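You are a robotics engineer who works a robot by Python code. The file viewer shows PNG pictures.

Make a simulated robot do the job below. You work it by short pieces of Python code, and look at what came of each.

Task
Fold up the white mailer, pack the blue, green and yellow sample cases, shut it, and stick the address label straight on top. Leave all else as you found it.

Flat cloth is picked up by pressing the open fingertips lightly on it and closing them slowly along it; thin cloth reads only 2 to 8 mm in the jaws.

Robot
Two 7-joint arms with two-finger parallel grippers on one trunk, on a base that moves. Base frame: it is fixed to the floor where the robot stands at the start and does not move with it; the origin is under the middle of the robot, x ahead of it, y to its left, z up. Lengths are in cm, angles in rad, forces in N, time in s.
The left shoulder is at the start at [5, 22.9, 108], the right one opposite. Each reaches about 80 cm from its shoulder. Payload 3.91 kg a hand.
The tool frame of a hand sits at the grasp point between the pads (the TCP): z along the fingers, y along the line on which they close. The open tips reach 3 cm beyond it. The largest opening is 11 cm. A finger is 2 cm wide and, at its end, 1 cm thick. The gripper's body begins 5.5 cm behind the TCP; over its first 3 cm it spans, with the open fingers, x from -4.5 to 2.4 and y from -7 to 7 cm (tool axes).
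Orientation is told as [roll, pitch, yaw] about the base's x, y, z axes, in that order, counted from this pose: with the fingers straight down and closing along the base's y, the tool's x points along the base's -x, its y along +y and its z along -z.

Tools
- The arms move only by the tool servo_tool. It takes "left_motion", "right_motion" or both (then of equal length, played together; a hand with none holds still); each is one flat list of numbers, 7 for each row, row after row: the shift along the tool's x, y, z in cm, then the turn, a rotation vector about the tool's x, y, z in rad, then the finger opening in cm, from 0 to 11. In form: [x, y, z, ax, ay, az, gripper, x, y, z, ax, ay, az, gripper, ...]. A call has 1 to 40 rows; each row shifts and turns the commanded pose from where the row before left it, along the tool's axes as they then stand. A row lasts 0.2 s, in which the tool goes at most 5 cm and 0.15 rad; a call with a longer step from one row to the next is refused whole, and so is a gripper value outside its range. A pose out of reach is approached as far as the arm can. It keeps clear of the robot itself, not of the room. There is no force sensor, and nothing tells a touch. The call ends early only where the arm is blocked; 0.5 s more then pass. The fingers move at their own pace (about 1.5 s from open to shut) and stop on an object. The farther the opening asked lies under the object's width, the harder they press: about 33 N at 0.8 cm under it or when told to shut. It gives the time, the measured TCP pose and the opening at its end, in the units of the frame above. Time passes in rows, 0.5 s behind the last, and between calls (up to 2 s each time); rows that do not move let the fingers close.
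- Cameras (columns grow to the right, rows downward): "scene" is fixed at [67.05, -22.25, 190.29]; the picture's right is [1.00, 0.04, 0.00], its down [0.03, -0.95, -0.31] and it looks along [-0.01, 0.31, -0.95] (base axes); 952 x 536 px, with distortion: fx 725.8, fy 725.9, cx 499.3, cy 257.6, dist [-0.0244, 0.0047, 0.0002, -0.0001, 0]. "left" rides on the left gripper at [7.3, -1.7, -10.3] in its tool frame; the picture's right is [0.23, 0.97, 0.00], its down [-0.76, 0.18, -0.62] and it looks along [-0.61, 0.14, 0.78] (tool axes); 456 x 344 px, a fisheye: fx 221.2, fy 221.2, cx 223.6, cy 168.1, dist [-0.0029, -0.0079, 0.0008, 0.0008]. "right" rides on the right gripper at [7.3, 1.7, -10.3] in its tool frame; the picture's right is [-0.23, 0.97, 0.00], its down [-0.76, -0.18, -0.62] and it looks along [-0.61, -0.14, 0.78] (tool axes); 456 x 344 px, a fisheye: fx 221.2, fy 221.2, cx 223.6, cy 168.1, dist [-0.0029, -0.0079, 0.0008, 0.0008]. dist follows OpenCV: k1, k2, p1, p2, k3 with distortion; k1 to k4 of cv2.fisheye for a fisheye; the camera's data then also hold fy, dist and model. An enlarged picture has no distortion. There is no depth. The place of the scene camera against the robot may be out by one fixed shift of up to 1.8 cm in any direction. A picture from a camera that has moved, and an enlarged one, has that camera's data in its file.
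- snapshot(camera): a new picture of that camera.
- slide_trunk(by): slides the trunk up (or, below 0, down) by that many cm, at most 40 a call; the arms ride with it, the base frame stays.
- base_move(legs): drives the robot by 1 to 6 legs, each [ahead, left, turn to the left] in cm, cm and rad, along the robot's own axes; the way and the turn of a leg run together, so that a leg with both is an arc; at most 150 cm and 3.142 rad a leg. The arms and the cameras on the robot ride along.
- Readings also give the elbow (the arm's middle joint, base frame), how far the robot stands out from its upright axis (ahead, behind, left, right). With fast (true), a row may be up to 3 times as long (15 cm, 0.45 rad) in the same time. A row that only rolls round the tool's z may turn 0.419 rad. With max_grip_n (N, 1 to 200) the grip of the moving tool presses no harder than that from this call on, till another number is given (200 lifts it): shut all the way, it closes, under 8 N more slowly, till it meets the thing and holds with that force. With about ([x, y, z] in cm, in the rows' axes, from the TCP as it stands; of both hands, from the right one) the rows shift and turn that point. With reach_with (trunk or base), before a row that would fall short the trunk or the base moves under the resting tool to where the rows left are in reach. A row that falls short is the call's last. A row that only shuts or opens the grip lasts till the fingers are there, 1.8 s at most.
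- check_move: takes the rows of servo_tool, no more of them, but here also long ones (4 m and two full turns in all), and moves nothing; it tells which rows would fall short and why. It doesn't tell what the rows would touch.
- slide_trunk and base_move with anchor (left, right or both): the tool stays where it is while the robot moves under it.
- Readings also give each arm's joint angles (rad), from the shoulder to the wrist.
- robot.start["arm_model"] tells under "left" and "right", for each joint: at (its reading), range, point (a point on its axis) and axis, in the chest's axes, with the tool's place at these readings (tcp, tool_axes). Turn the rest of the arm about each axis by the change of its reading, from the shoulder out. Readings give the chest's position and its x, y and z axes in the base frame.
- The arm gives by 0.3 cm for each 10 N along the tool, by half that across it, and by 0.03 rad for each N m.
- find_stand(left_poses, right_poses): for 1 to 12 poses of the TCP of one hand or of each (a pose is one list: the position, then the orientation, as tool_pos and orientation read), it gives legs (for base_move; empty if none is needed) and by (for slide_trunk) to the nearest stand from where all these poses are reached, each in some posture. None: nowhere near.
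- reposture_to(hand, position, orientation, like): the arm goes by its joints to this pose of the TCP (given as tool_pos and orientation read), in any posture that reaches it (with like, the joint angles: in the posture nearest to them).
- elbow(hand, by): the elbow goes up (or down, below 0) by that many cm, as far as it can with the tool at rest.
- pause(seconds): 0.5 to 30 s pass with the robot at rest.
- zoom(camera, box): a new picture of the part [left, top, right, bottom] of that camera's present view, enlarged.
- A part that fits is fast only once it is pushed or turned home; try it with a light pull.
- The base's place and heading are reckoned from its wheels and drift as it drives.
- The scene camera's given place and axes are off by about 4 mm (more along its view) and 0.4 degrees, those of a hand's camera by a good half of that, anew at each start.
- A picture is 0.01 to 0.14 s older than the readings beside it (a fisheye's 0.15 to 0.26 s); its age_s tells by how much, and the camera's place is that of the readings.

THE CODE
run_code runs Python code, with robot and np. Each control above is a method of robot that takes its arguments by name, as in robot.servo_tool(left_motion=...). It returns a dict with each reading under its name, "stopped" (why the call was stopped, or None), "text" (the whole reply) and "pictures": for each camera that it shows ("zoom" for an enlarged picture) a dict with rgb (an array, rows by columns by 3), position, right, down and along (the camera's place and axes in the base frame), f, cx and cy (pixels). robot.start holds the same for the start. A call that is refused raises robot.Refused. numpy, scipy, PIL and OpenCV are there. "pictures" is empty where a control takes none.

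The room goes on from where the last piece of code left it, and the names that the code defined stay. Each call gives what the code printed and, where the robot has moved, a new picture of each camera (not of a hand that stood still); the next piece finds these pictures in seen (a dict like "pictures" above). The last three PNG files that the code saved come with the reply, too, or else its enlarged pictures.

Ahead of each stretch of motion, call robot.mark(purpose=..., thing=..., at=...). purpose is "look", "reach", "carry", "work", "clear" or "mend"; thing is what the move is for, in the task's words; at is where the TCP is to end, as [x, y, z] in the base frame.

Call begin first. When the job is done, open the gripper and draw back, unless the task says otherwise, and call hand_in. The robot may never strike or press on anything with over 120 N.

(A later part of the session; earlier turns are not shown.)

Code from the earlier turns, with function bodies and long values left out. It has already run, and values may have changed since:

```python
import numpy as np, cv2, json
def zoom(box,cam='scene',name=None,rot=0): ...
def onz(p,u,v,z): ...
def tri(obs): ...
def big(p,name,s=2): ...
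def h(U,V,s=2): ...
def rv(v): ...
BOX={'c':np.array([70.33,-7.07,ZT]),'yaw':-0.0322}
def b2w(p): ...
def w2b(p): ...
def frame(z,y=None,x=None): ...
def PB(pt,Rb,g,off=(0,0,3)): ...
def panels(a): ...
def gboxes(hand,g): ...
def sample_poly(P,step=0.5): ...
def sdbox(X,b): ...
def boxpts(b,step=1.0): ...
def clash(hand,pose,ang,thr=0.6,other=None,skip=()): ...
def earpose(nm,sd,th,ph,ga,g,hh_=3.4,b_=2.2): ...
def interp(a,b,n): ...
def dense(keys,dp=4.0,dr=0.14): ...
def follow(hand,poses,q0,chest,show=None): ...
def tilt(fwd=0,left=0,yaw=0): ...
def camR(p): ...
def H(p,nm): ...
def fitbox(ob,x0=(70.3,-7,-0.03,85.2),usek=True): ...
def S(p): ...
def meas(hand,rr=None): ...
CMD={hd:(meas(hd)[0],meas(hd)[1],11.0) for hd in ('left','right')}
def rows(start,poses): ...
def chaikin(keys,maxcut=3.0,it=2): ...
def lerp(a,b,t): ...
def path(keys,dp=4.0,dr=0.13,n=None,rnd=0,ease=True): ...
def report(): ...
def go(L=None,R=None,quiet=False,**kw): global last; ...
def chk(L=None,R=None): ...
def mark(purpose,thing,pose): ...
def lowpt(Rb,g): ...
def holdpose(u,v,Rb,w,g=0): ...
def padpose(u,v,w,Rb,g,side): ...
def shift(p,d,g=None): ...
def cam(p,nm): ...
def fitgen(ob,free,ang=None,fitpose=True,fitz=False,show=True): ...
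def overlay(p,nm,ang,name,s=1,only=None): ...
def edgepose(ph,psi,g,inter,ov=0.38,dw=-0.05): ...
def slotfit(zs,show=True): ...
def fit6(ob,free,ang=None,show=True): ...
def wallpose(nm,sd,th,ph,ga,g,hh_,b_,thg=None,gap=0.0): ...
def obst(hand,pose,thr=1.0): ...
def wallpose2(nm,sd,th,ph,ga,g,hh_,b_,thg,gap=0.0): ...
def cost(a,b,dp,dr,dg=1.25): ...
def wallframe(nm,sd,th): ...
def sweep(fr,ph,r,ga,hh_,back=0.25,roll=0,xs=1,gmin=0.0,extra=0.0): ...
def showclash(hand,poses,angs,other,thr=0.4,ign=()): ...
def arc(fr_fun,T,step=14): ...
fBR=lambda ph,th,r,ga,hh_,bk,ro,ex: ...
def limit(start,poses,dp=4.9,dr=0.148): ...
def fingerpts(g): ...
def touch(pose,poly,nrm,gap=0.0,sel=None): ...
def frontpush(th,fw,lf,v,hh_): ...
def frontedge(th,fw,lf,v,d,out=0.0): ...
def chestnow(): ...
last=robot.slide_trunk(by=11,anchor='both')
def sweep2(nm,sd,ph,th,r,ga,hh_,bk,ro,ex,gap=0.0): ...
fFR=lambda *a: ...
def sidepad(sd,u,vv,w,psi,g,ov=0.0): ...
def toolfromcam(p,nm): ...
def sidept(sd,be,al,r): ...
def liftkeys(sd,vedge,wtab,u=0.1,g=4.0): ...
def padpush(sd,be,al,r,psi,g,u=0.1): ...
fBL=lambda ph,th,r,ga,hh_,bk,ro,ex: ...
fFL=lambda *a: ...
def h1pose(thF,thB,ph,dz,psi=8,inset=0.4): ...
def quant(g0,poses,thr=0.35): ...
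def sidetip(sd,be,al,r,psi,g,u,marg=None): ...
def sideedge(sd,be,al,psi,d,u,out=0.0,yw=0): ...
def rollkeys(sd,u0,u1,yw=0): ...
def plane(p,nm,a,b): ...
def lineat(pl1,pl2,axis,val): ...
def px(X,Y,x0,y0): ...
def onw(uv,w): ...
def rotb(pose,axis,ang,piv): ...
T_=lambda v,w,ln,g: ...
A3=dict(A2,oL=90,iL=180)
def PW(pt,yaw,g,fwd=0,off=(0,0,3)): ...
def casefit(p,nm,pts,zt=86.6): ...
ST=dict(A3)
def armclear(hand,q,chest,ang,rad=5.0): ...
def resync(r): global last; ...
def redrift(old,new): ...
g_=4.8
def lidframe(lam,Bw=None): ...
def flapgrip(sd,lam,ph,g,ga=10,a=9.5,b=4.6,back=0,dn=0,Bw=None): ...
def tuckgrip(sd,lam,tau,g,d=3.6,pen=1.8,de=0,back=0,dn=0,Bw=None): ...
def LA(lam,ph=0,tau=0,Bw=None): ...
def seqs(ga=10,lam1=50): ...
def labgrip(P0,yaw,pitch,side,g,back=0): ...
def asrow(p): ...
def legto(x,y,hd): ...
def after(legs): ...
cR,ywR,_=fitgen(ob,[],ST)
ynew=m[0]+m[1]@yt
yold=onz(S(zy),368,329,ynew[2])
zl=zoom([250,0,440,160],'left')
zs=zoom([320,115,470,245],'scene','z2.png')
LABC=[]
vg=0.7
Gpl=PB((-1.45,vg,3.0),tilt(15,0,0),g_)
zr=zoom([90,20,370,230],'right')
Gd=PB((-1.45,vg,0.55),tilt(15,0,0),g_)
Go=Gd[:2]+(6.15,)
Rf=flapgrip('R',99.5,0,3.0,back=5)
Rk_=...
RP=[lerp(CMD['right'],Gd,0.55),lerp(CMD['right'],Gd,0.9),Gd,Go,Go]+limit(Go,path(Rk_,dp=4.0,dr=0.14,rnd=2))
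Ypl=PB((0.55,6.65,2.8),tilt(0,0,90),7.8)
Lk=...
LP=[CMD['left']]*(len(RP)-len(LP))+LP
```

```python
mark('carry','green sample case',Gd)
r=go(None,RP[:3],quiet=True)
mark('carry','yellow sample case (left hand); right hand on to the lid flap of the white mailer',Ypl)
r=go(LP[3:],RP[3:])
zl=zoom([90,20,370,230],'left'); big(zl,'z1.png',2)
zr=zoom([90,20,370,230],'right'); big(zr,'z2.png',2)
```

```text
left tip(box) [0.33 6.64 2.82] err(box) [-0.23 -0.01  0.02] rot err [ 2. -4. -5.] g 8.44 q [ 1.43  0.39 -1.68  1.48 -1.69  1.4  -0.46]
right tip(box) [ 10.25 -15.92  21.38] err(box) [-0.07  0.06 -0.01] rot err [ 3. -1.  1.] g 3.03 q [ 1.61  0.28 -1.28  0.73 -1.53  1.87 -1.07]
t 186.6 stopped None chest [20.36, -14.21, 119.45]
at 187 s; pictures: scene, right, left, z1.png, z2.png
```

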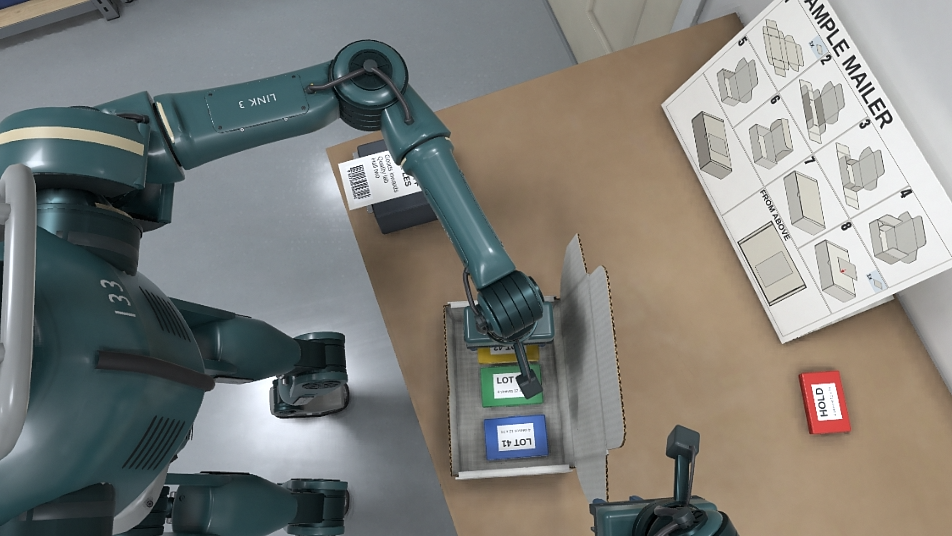

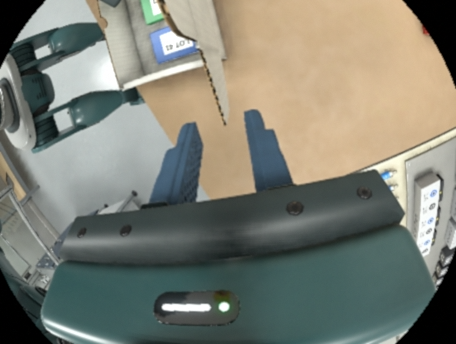

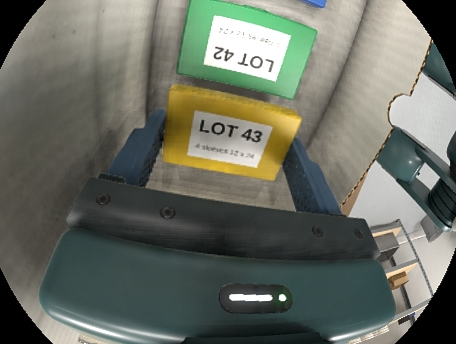

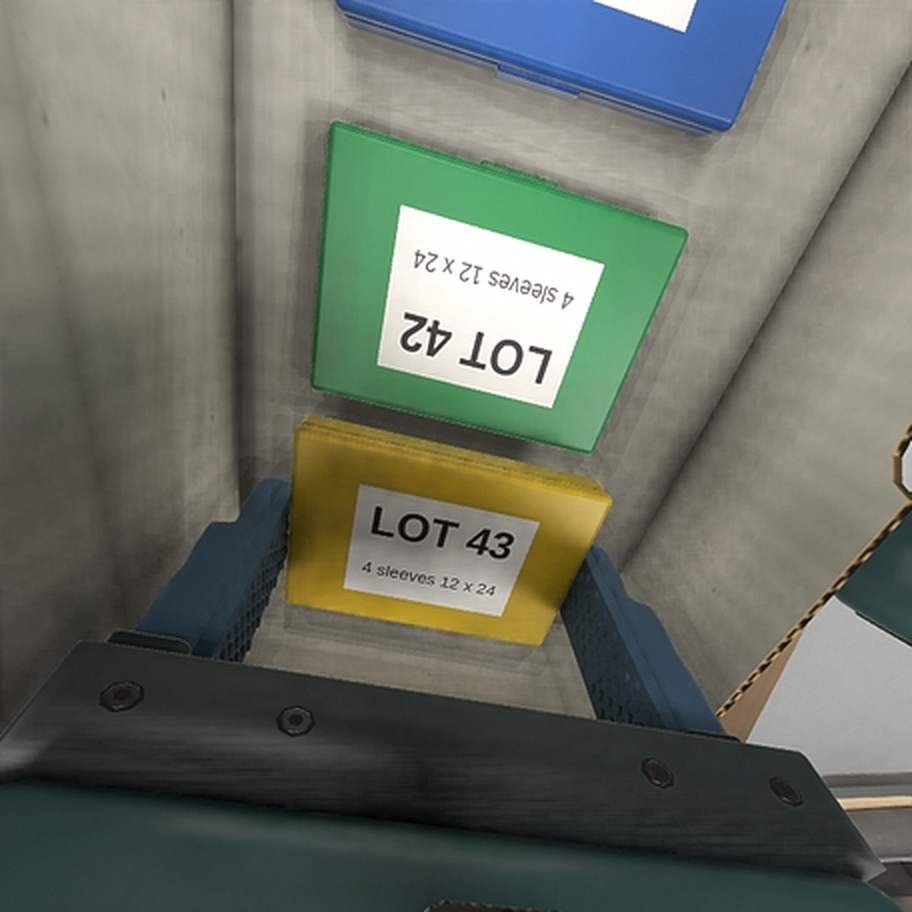

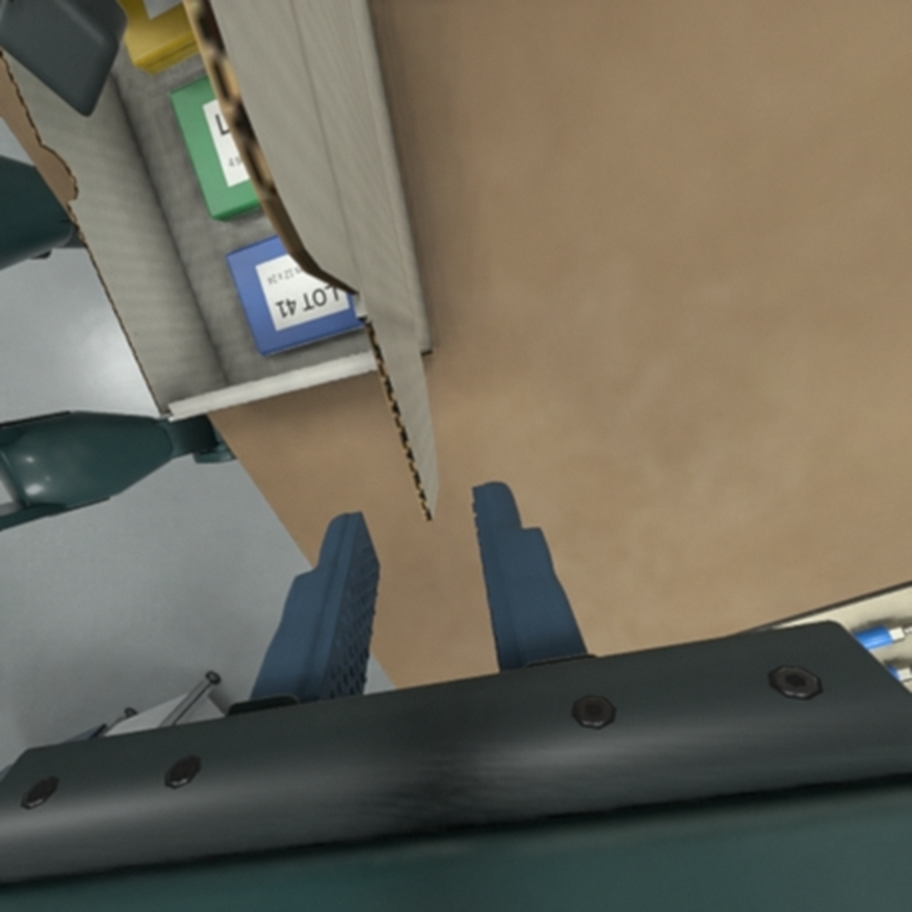

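```python
G_=[w2b(onz(cam(zl,'left'),*h(*q),86.79)) for q in [(311,387),(597,452)]]; m=meas('left'); zt=(m[0]+3*m[1][:,2])[2]+1.35
Y_=[w2b(onz(cam(zl,'left'),*h(*q),zt)) for q in [(296,430),(612,499),(286,602),(544,646)]]; print(G_,Y_)
dv=max(0,0.3-(min(Y_[0][1],Y_[1][1])-max(G_[0][1],G_[1][1]))); print('dv',dv)
Yd=PB((0.55,6.65+dv,0.22),tilt(0,0,90),7.8); Yo=Yd[:2]+(9.5,)
Lf=flapgrip('L',99.5,0,3.0,back=5)
Lk=[Yo,PB((0.3,6.7,5),tilt(0,0,90),9.5),PB((0,7.5,11.5),tilt(0,1,90),9),PB((1.5,14,18.5),tilt(-3,6,90),5),PB((5.5,17,22.5),tilt(-7,9,89),3),Lf]
LP=[lerp(CMD['left'],Yd,0.55),lerp(CMD['left'],Yd,0.9),Yd,Yo,Yo]+limit(Yo,path(Lk,dp=4.0,dr=0.14,rnd=2))
print([clash('left',l_,A3,thr=0.8,other=CMD['right'],skip=('base',)) for l_ in LP[5:]]); chk(LP)
if dv<0.6:
    mark('carry','yellow sample case',Yd); r=go(LP[:3],None,quiet=True)
    mark('reach','white mailer: lid side flaps',Lf); r=go(LP[3:],None)
    zl=zoom([90,20,370,230],'left'); big(zl,'z1.png',2)
    za=zoom([420,230,700,520],'scene','z3.png')
```

```text
[array([4.66, 3.47, 1.69]), array([-3.74,  3.44,  1.69])] [array([4.54, 3.81, 4.17]), array([-3.61,  3.8 ,  4.17]), array([4.54, 9.07, 4.17]), array([-3.75,  9.04,  4.17])]
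dv 0
[[], [], [], [], [], [], [], [], [], []]
left 15 every row is in reach
left tip(box) [10.22 16.07 21.57] err(box) [-0.09  0.09  0.18] rot err [-3.  2. -1.] g 2.96 q [ 1.68  0.34 -1.46  0.76 -1.37  1.81 -1.07]
right tip(box) [ 10.26 -15.87  21.37] err(box) [-0.07  0.11 -0.02] rot err [ 3. -3.  2.] g 3.03 q [ 1.61  0.28 -1.28  0.73 -1.53  1.86 -1.07]
t 191.0 stopped None chest [20.36, -14.19, 119.45]
at 191 s; pictures: scene, left, z1.png, z3.png
```

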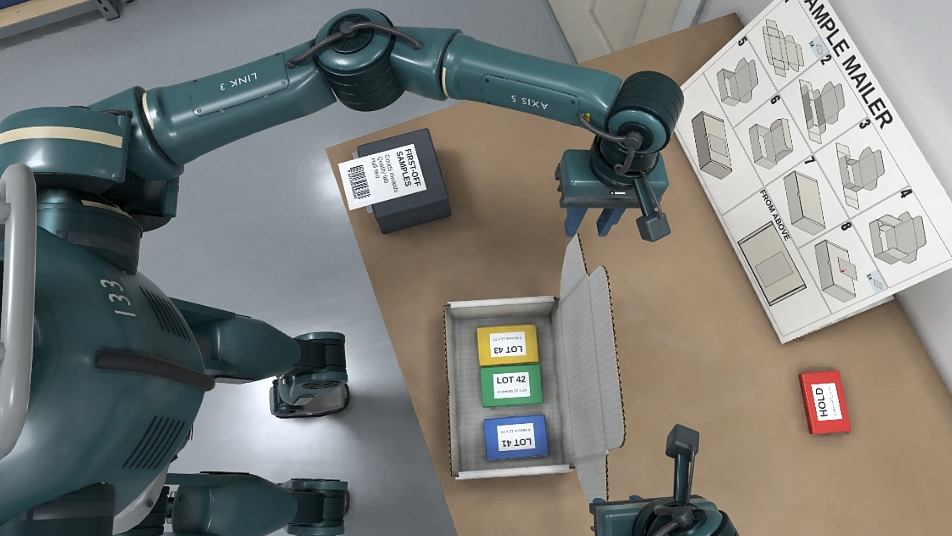

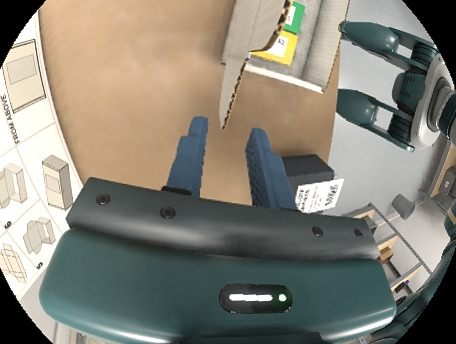

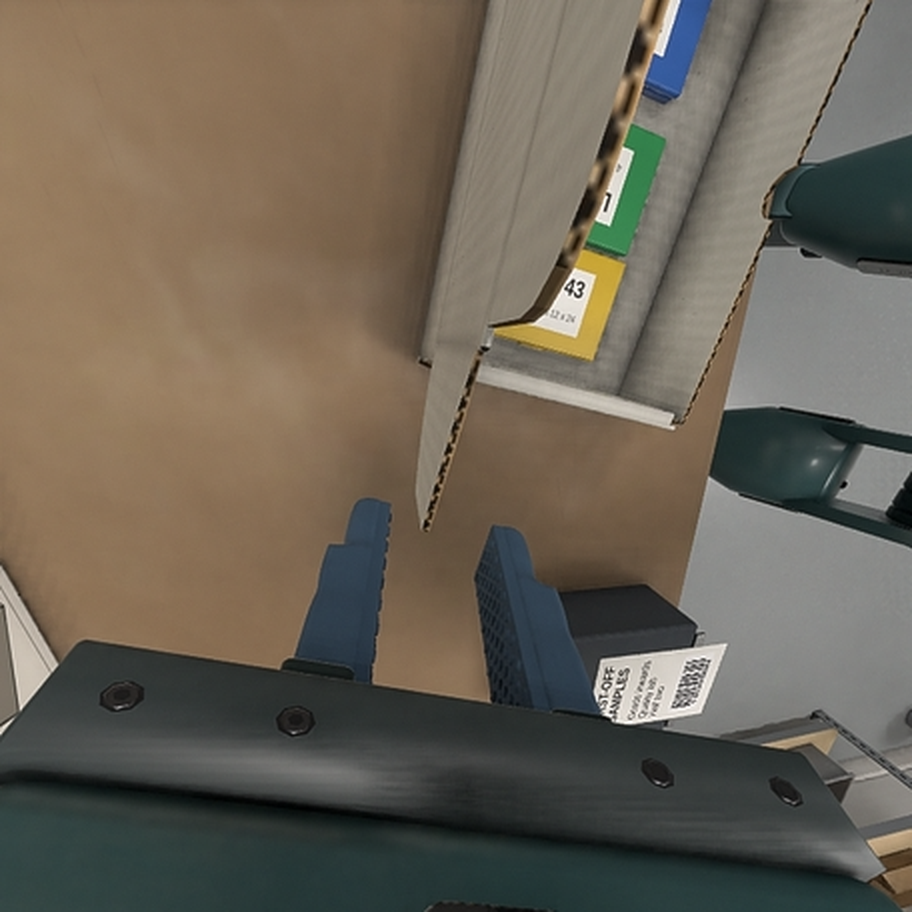

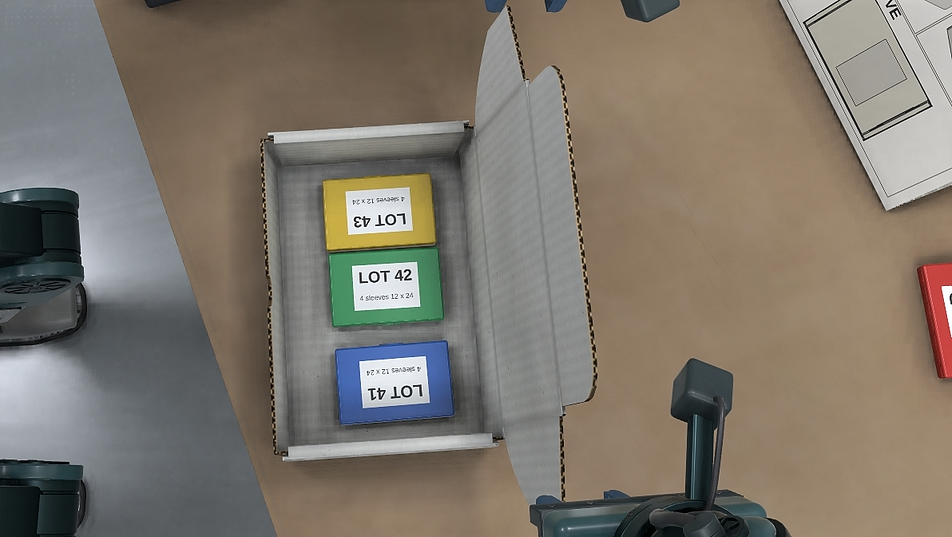

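```python
obL=[('left',zl,h(427,530),('fL',7)),('left',zl,h(481,349),('fL',8)),('left',zl,h(421,360),('oL',1)),('left',zl,h(674,428),('oL',3)),('left',zl,h(682,422),('F',2))]
obR=[('right',zr,h(430,519),('fR',7)),('right',zr,h(368,320),('fR',8)),('right',zr,h(432,351),('oR',1)),('right',zr,h(169,416),('oR',3)),('right',zr,h(162,412),('F',3))]
obS=[('scene',za,p,s) for p,s in [((262,140),('F',2)),((275,453),('F',3)),((268,133),('oL',3)),((469,121),('oL',2)),((283,461),('oR',3)),((497,445),('oR',2)),((508,7),('fL',7)),((525,79),('fL',8)),((561,417),('fR',8)),((475,127),('B',2)),((503,439),('B',3))]]
print(BOX,ST)
fitgen(obS,['F','B','lid'],ST); fitgen(obL,['lid'],ST,fitz=True); fitgen(obR,['lid'],ST,fitz=True); c_,yw_,a_=fitgen(obL+obR+obS,['F','B','lid'],ST,fitz=True)
c2,yw2,a2=fitgen(obL+obR,['B','lid'],ST)
```

```text
{'c': array([68.85, -9.34, 85.1 ]), 'yaw': np.float64(0.09538185414973813)} {'oR': 90, 'iR': 180, 'F': 85.1, 'B': 85.9, 'lid': -5.4, 'eFR': 90, 'eBR': 90, 'eFL': 90, 'eBL': 90, 'oL': 90, 'iL': 180}
c [68.81 -9.34 85.1 ] yaw 0.0955 {'F': 85.4, 'B': 85.9, 'lid': -4.8} res [0.09 0.1  0.12 0.11 0.21 0.13 0.08 0.24 0.03 0.09 0.04]
c [68.71 -9.22 84.67] yaw 0.0976 {'lid': -5.0} res [0.09 0.04 0.11 0.09 0.09]
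c [68.67 -9.07 84.76] yaw 0.0859 {'lid': -4.8} res [0.14 0.12 0.07 0.   0.07]
c [68.76 -9.23 84.93] yaw 0.0922 {'F': 85.8, 'B': 85.3, 'lid': -3.9} res [0.05 0.09 0.11 0.1  0.13 0.1  0.23 0.2  0.22 0.26 0.19 0.04 0.03 0.08 0.36 0.18 0.11 0.21 0.16 0.13 0.06]
c [68.82 -9.13 85.1 ] yaw 0.0892 {'B': 81.1, 'lid': 3.0} res [0.08 0.09 0.21 0.12 0.27 0.1  0.09 0.18 0.13 0.19]
at 191 s; pictures: none, as the robot has not moved
```

```python
BOX['c']=np.array([68.73,-9.2,85.1]); BOX['yaw']=0.092; ST.update(B=85.7,lid=-4.8,F=85.5)
lam0=99.1
pre={sd:[flapgrip(sd,lam0,0,3.0,back=b_) for b_ in (3.6,1.6,0.3,0)]+[flapgrip(sd,lam0,0,0.0)]*4 for sd in 'LR'}
phs=[0,4,11,19,27,35,43,51,59,67,75,83,90,95,98,99,99,99,99,99,99,99,99]
lams=[lam0-p*0.06 for p in phs[:12]]+[93,91,87.5,82,76,70,64.5,59,54.5,51.5,50]
fold={sd:[flapgrip(sd,l,p,0.0) for l,p in zip(lams,phs)][1:] for sd in 'LR'}
for l,p,a_,b_ in list(zip(lams,phs,[pre['L'][-1]]+fold['L'],[pre['R'][-1]]+fold['R']))[::2]:
    an=LA(l,p); print('%.0f'%l,p,clash('left',a_,an,thr=1.0,other=b_,skip=('fL',)),clash('right',b_,an,thr=1.0,skip=('fR',)))
LP=limit(CMD['left'],pre['L']+fold['L']); RP=limit(CMD['right'],pre['R']+fold['R']); print(len(LP),len(RP)); chk(LP,RP)
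```

```text
99 0 [] []
98 11 [] []
97 27 [] []
97 43 [] []
96 59 [] []
95 75 [] []
93 90 [] []
88 98 [] []
76 99 [] []
64 99 [] []
54 99 [] []
50 99 [] []
30 30
left 30 every row is in reach
right 30 every row is in reach
at 191 s; pictures: scene
```

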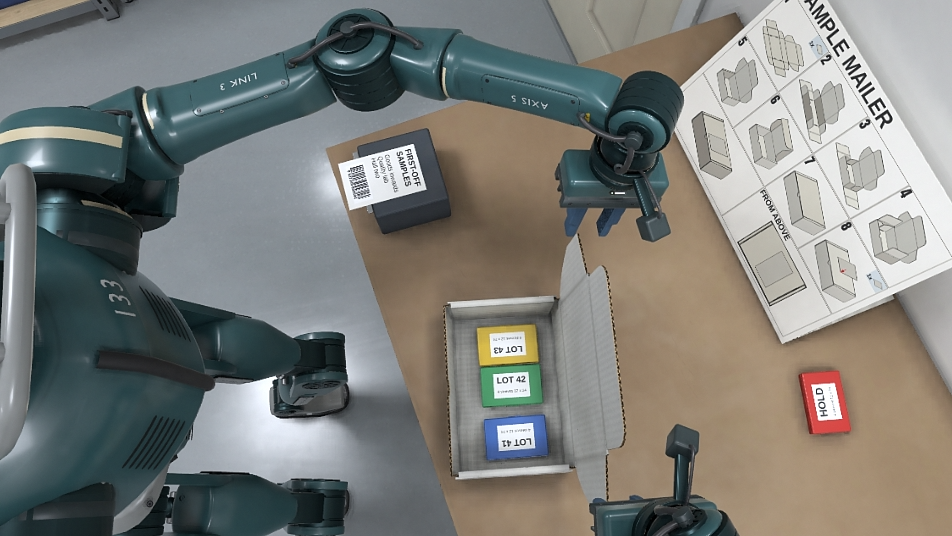

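```python
mark('reach','white mailer: lid side flaps',pre['R'][-1])
r=go(pre['L'],pre['R'])
if max(last['left_width'],last['right_width'])<0.35:
    k=[i for i,l in enumerate(lams) if l==76][0]
    mark('work','white mailer: fold the lid side flaps in',fold['R'][k-1])
    r=go(fold['L'][:k],fold['R'][:k])
zl=zoom([90,20,370,230],'left'); big(zl,'z1.png',2)
zr=zoom([90,20,370,230],'right'); big(zr,'z2.png',2)
za=zoom([380,230,700,520],'scene','z3.png')
```

```text
left tip(box) [ 9.4  15.05 16.57] err(box) [-0.07 -0.06  0.03] rot err [-0. -2.  5.] g 0.22 q [ 1.59  0.39 -1.47  0.91 -1.39  1.71 -1.  ]
right tip(box) [  9.39 -14.94  16.54] err(box) [-0.07  0.17  0.  ] rot err [ 3.  1. -2.] g 0.22 q [ 1.52  0.33 -1.29  0.88 -1.54  1.78 -0.99]
t 193.4 stopped None chest [20.37, -14.22, 119.45]
left tip(box) [ 1.15  9.93 15.35] err(box) [-0.11  0.13  0.07] rot err [ 1. -1. -1.] g 0.22 q [ 1.7   0.59 -1.68  1.93 -1.91  1.43  1.54]
right tip(box) [ 1.21 -9.81 15.37] err(box) [-0.06 -0.02  0.09] rot err [ 1. -2.  4.] g 0.22 q [ 1.46  0.53 -1.41  1.9  -2.04  1.62  1.47]
t 197.1 stopped None chest [20.36, -14.22, 119.48]
at 197 s; pictures: scene, right, left, z1.png, z2.png, z3.png
```

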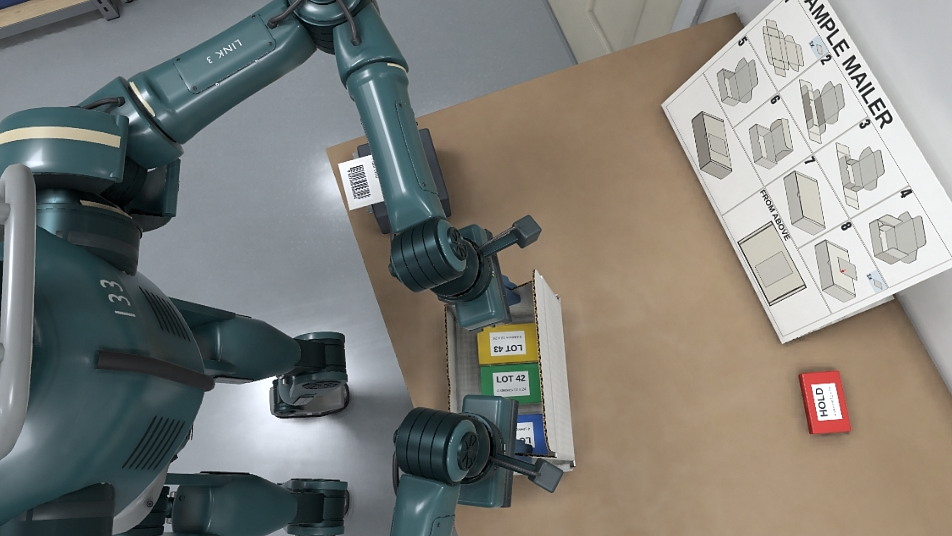

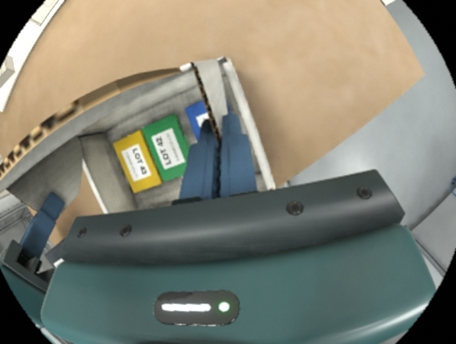

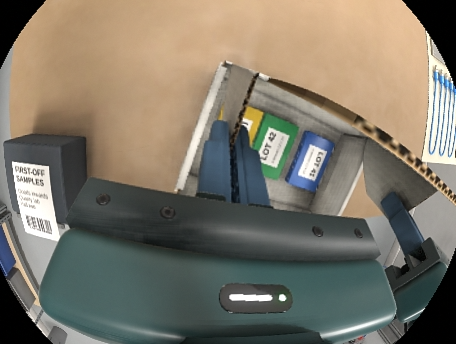

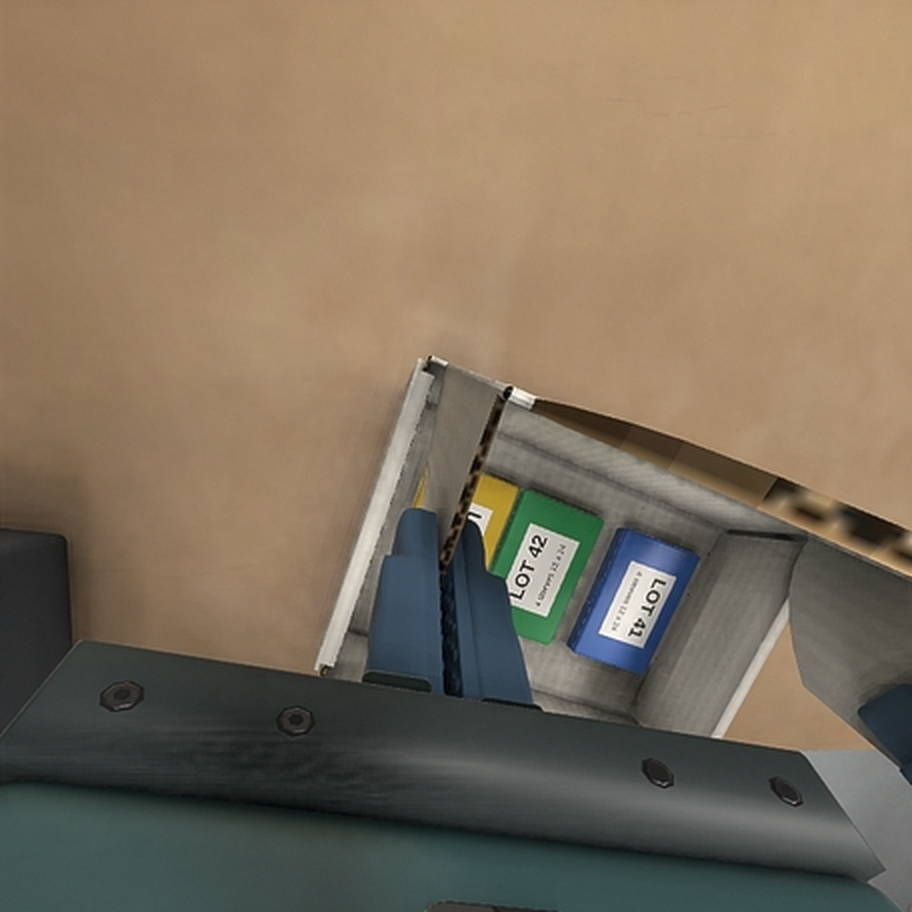

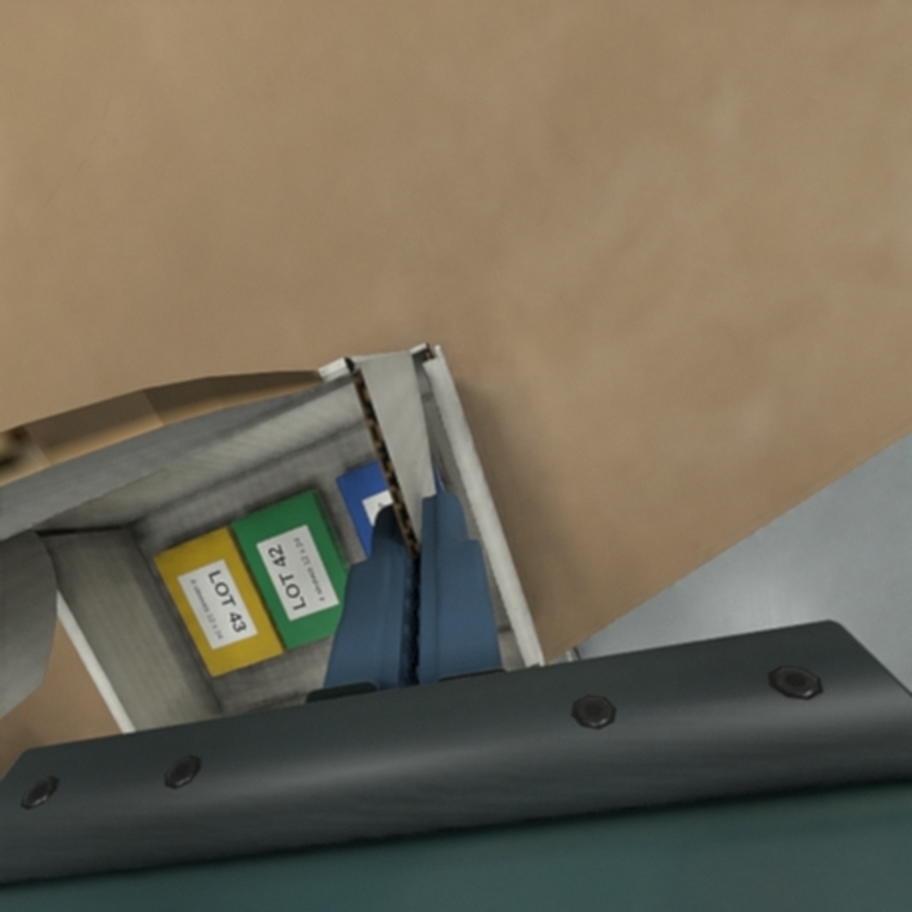

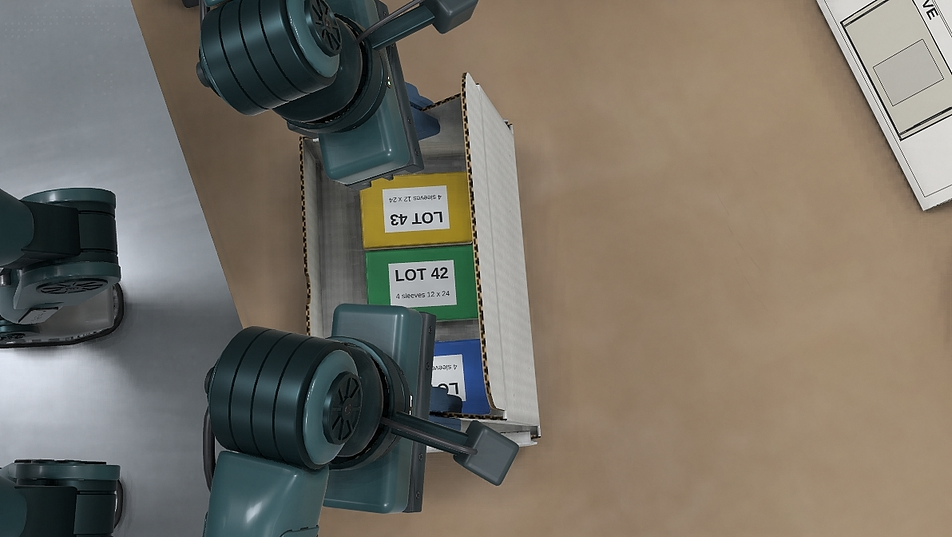

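```python
lam1=50
Rf=fold['R'][-1]; an=LA(lam1,91)
Ro=flapgrip('R',lam1,95,1.8)
Tpre=tuckgrip('R',lam1,0,2.6,d=3.3,back=4.5); Tg=tuckgrip('R',lam1,0,2.6,d=3.3)
k1=flapgrip('R',lam1,93,2.0,back=4.2)
def tipat(p): return w2b(p[0]+3*p[1][:,2])
def mixpose(a,b,t,tip,g):
    q=lerp(a,b,t); return (b2w(np.array(tip,float))-3*q[1][:,2],q[1],g)
print(tipat(k1),tipat(Tpre))
k2=mixpose(k1,Tpre,0.22,tipat(k1)+[-1.0,-4.5,1.5],2.6); k3=mixpose(k1,Tpre,0.7,tipat(Tpre)+[-1.0,-2.5,-0.8],2.6)
RP=[Ro,Ro]+limit(Ro,path([Ro,k1,k2,k3,Tpre,Tg],dp=2.6,dr=0.14,rnd=1))
for r_ in RP: print(tipat(r_),'g%.1f'%r_[2],clash('right',r_,an,thr=0.7,other=fold['L'][-1]))
full=fold['R'][k:]+RP; chk([*fold['L'][k:]],full)
qs=follow('right',full,last['right_joint angles'],chestnow()); print(qs[:,7].max()); print(qs[::3,:7].round(2))
```

```text
[ -4.88 -10.24  14.19] [ -3.44 -12.7   20.74]
[ -1.66 -10.12  11.49] g1.8 [('tip+', 'fR', 0.39), ('root+', 'fR', 0.54)]
[ -1.66 -10.12  11.49] g1.8 [('tip+', 'fR', 0.39), ('root+', 'fR', 0.54)]
[ -2.79 -10.16  12.44] g1.9 [('tip+', 'fR', 0.5)]
[ -4.57 -10.62  13.97] g2.0 []
[ -5.23 -11.9   14.67] g2.2 []
[ -5.51 -13.15  15.09] g2.4 []
[ -5.65 -14.    15.51] g2.5 []
[ -5.65 -14.46  15.95] g2.6 []
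[ -5.55 -14.67  16.4 ] g2.6 []
[ -5.43 -14.82  16.89] g2.6 []
[ -5.26 -14.86  17.41] g2.6 []
[ -5.08 -14.91  17.96] g2.6 []
[ -4.9  -14.91  18.5 ] g2.6 []
[ -4.71 -14.88  19.04] g2.6 []
[ -4.52 -14.73  19.5 ] g2.6 []
[ -4.32 -14.49  19.89] g2.6 []
[ -4.12 -14.16  20.2 ] g2.6 []
[ -3.92 -13.64  20.37] g2.6 []
[ -3.69 -12.94  20.55] g2.6 []
[ -3.47 -11.41  20.72] g2.6 []
[-3.44 -9.31 20.74] g2.6 []
[-3.44 -8.2  20.74] g2.6 []
left 6 every row is in reach
right 28 every row is in reach
0.00016393327951969754
[[ 1.51  0.57 -1.52  2.01 -2.14  1.56  1.59]
 [ 1.58  0.57 -1.82  2.21 -2.5   1.51  1.93]
 [ 1.65  0.54 -1.99  2.25 -2.62  1.48  2.  ]
 [ 1.73  0.59 -1.96  2.37 -2.53  1.51  2.01]
 [ 1.67  1.   -1.75  2.4  -2.22  1.13  1.77]
 [ 1.59  1.17 -1.61  2.25 -1.71  0.87  1.45]
 [ 1.45  1.22 -1.5   2.05 -1.12  0.8   1.09]
 [ 1.27  1.18 -1.38  1.86 -0.64  0.87  0.84]
 [ 1.08  1.09 -1.3   1.71 -0.29  0.95  0.71]
 [ 1.03  0.97 -1.28  1.71 -0.21  0.87  0.71]]
at 197 s; pictures: scene
```

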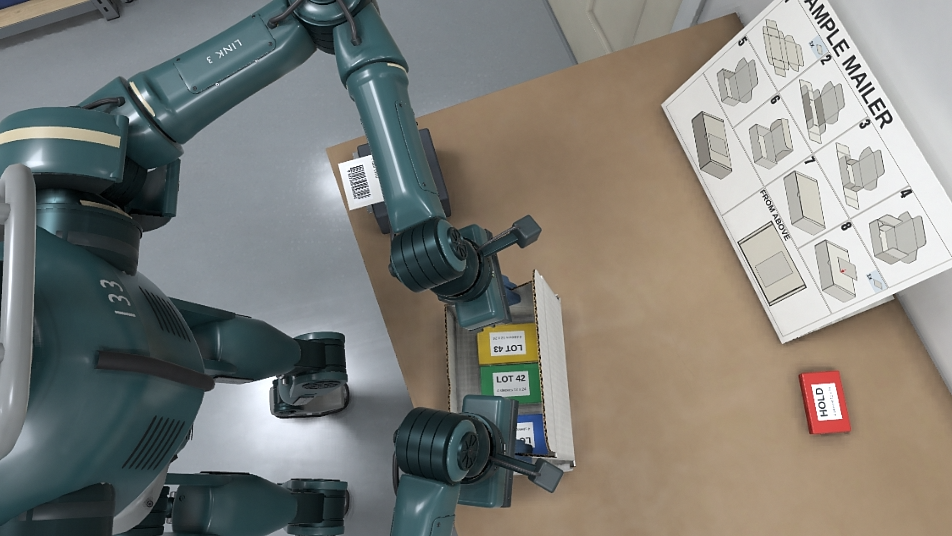

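```python
mark('work','white mailer: lower the lid with the flaps inside',fold['R'][-1])
r=go(fold['L'][k:],fold['R'][k:])
zl=zoom([170,30,330,150],'left'); big(zl,'z1.png',2)
zr=zoom([130,30,290,150],'right'); big(zr,'z2.png',2)
er=max(np.linalg.norm(meas(hd)[0]-CMD[hd][0]) for hd in ('left','right')); print('err',er)
if er<0.4:
    mark('reach','white mailer: tuck flap of the lid',Tpre)
    RP=[Ro,Ro]+limit(Ro,path([Ro,k1,k2,k3,Tpre],dp=2.6,dr=0.14,rnd=1))
    r=go(None,RP)
    zr2=zoom([90,20,370,230],'right'); big(zr2,'z3.png',2)
```

```text
left tip(box) [-1.58  9.62 11.55] err(box) [ 0.04 -0.18  0.03] rot err [ 2. -3.  1.] g 0.22 q [ 1.56  0.6  -1.9   2.26 -2.65  1.53  2.  ]
right tip(box) [-1.71 -9.7  11.57] err(box) [-0.09  0.1   0.05] rot err [-1. -2.  2.] g 0.22 q [ 1.34  0.59 -1.67  2.23 -2.73  1.63  1.83]
t 198.5 stopped None chest [20.36, -14.22, 119.47]
err 0.18869983674345375
left tip(box) [-1.63  9.56 11.6 ] err(box) [-0.01 -0.23  0.08] rot err [ 1.  1. -6.] g 0.22 q [ 1.57  0.6  -1.9   2.26 -2.65  1.53  2.  ]
right tip(box) [ -3.45 -12.63  20.73] err(box) [-0.03  0.07 -0.01] rot err [ 0. -3. -6.] g 2.53 q [ 0.88  1.02 -1.08  1.67 -0.3   1.    0.77]
t 202.9 stopped None chest [20.36, -14.21, 119.43]
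at 203 s; pictures: scene, right, left, z1.png, z2.png, z3.png
```

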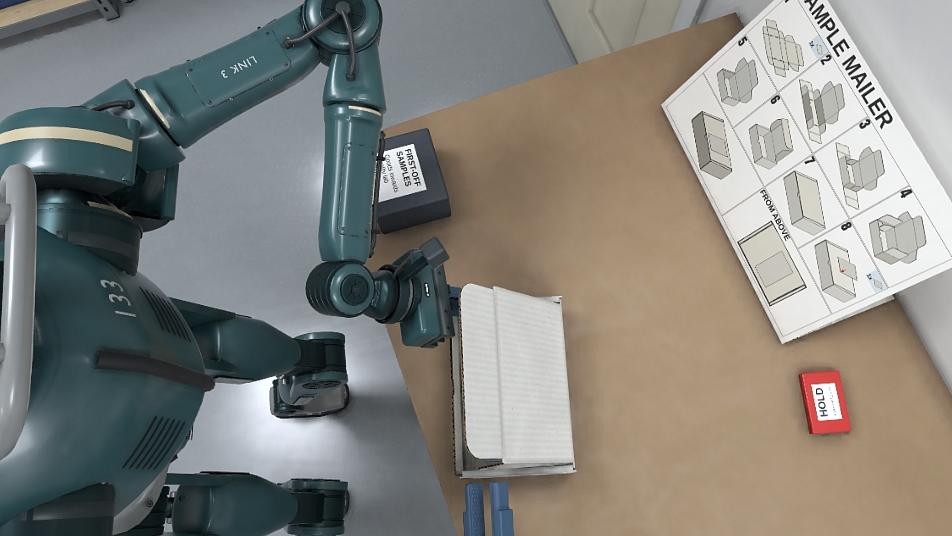

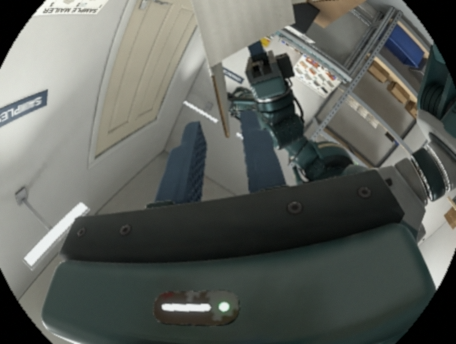

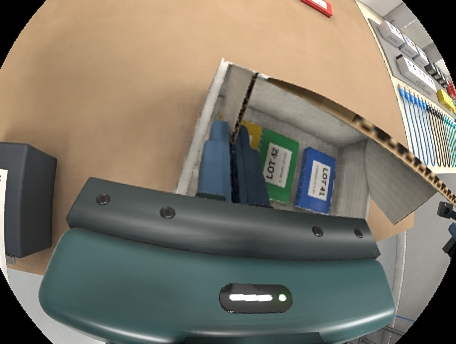

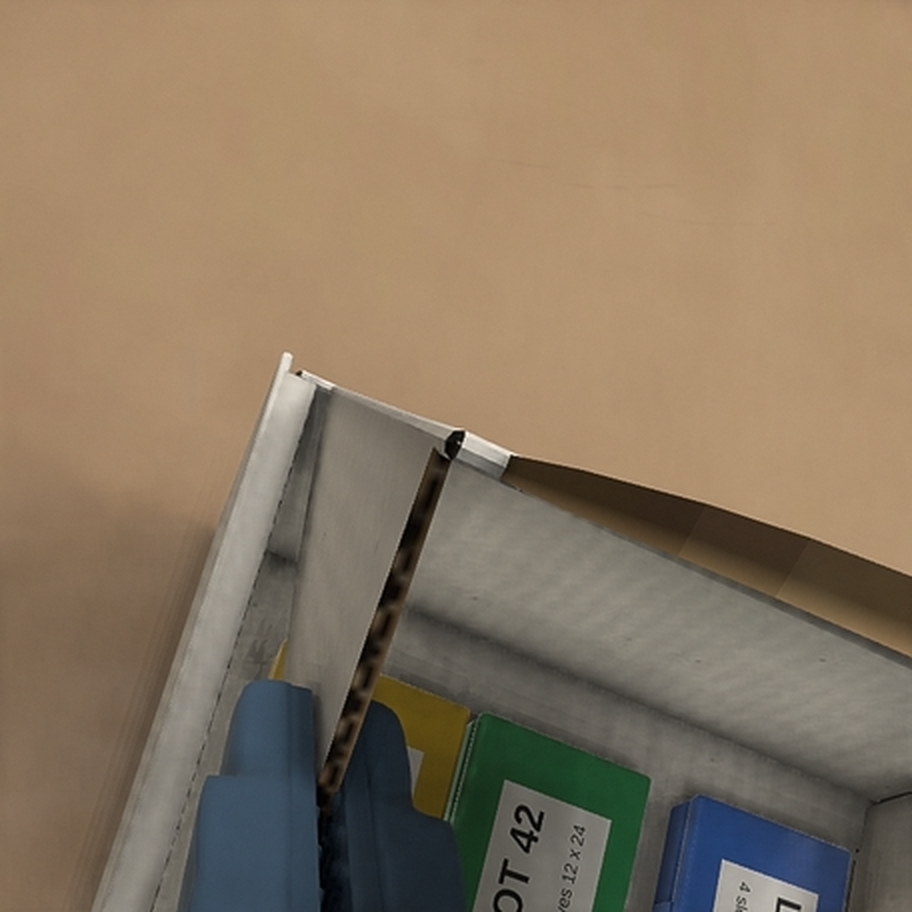

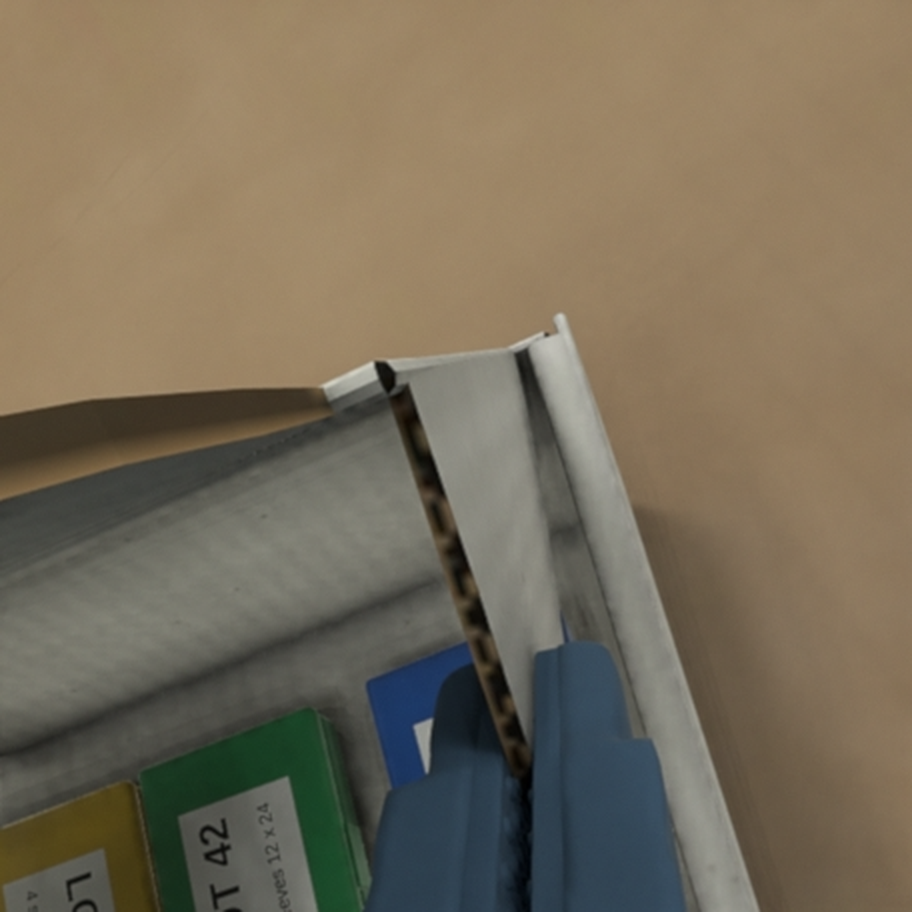

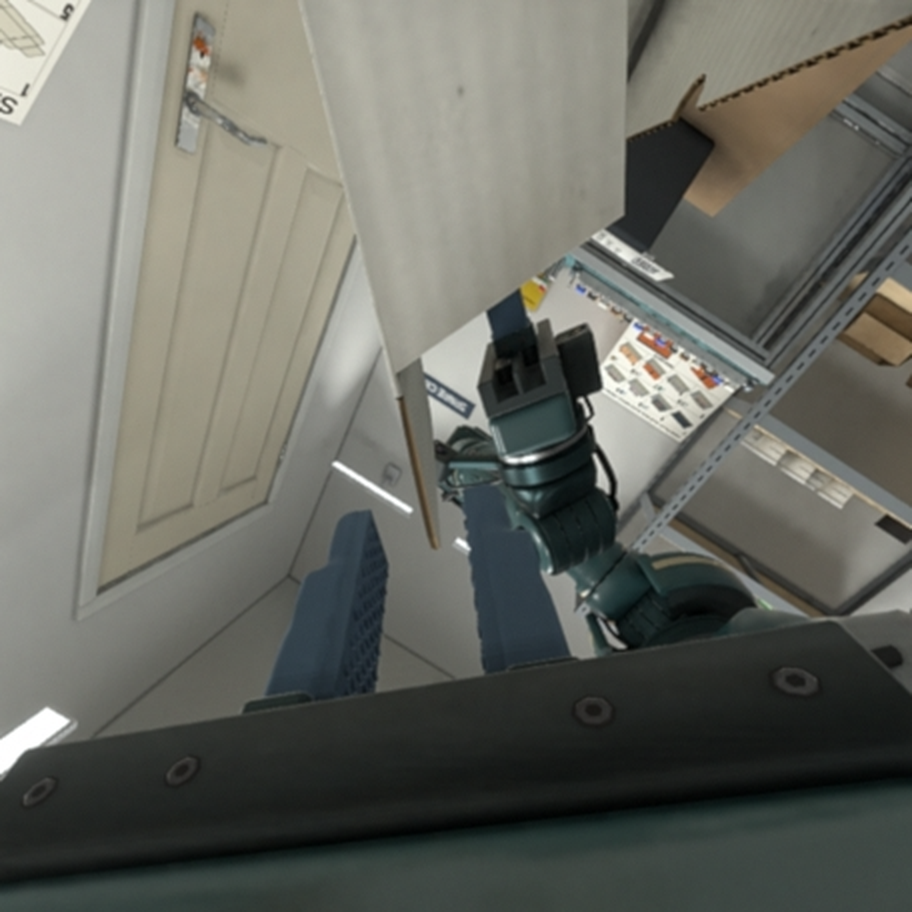

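```python
za=zoom([420,270,620,390],'scene','z1.png')
zb_=zoom([420,400,620,520],'scene','z2.png')
zl=zoom([150,30,456,260],'left'); big(zl,'z3.png',2)
```

```text
at 203 s; pictures: z1.png, z2.png, z3.png
```

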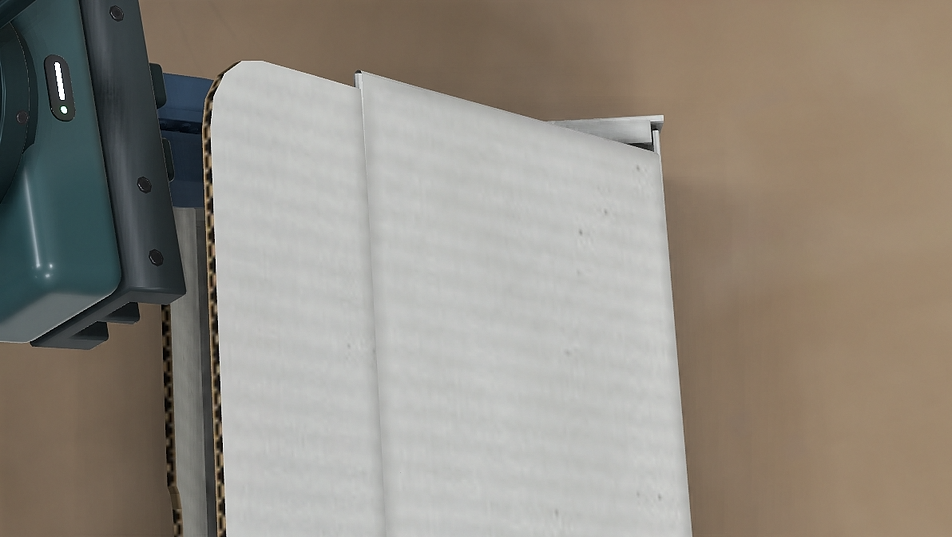

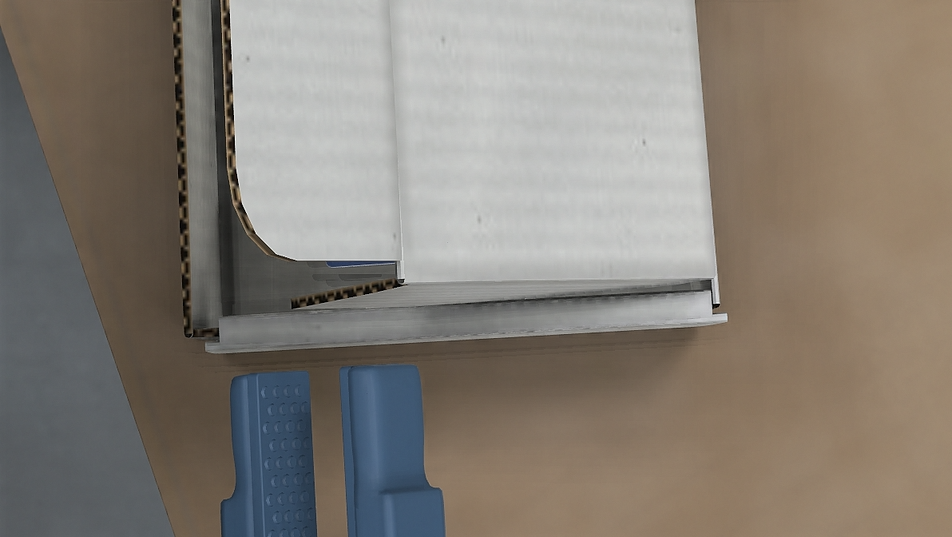

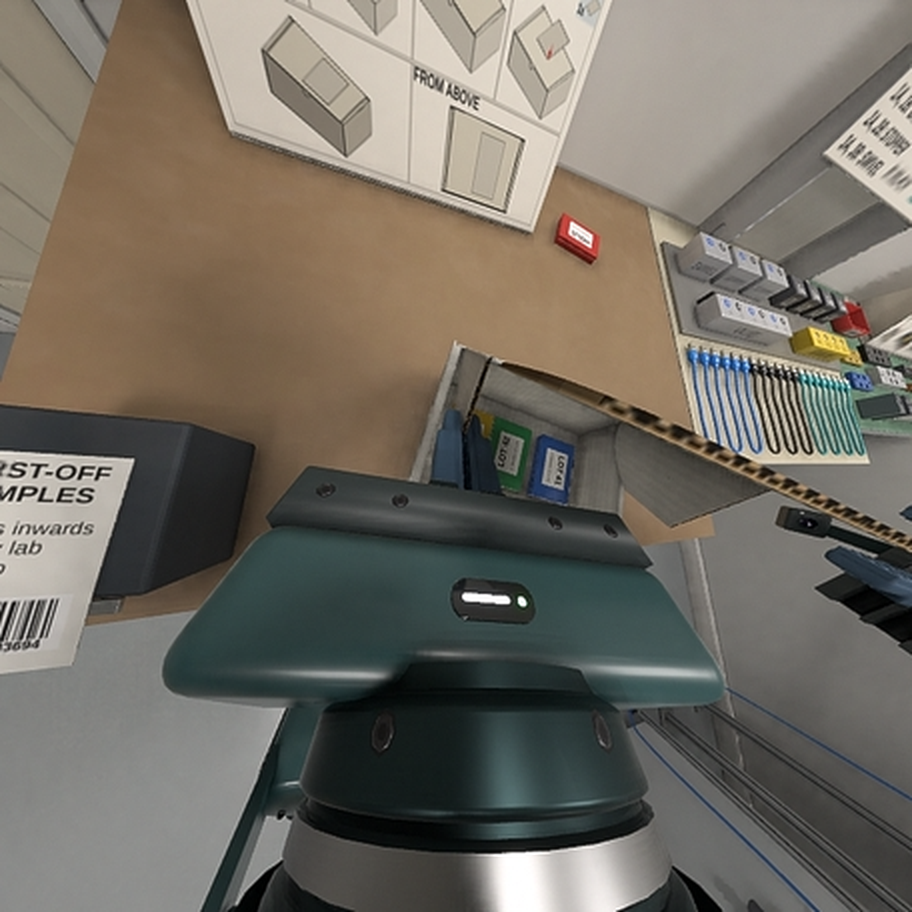

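```python
obS=[('scene',zb_,p,s) for p,s in [((189,336),('F',3)),((205,349),('oR',3)),((727,318),('oR',2)),((716,305),('B',3)),((402,282),('lid',3)),((292,305),('fR',7)),((398,261),('tuck',0))]]+[('scene',za,p,s) for p,s in [((663,119),('oL',2)),((656,131),('B',2)),((358,72),('lid',2)),((357,87),('tuck',7))]]
obR=[('right',zr2,h(397,374),('fR',8)),('right',zr2,h(624,215),('fR',7)),('right',zr2,h(401,398),('tuck',0))]
an=LA(50,90,0,Bw=91); 
c_,yw_,a_=fitgen(obS,['F','B','lid','fR'],an); print('lam',180-a_['B']-a_['lid'])
c2,yw2,a2=fitgen(obS+obR,['F','B','lid','fR','tuck'],an,fitz=True); print('lam',180-a2['B']-a2['lid'])
Bsave=dict(BOX); BOX['c']=c_; BOX['yaw']=yw_; ST.update(B=a_['B'],F=a_['F'])
overlay(zr2,'right',dict(an,**a_),'z1.png',2); overlay(zb_,'scene',dict(an,**a_),'z2.png'); report()
```

```text
c [69.44 -9.3  85.1 ] yaw 0.0854 {'F': 85.5, 'B': 91.5, 'lid': 38.1, 'fR': 88.1} res [0.03 0.1  0.05 0.07 0.05 0.06 0.03 0.03 0.06 0.03 0.08]
lam 50.4
c [69.44 -9.31 85.17] yaw 0.0854 {'F': 85.6, 'B': 91.4, 'lid': 38.2, 'fR': 88.1, 'tuck': 0.0} res [0.04 0.09 0.04 0.08 0.06 0.05 0.03 0.02 0.07 0.04 0.07 0.05 0.03 0.05]
lam 50.39999999999999
left tip(box) [-2.4   9.71 11.6 ] err(box) [-0.   -0.23  0.08] rot err [ 1.  1. -6.] g 0.22 q [ 1.57  0.6  -1.9   2.26 -2.65  1.53  2.  ]
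right tip(box) [ -4.07 -12.49  20.73] err(box) [-0.04  0.07 -0.01] rot err [ 0. -3. -6.] g 2.53 q [ 0.88  1.02 -1.08  1.67 -0.3   1.    0.77]
t 202.9 stopped None chest [20.36, -14.21, 119.43]
at 203 s; pictures: z1.png, z2.png
```

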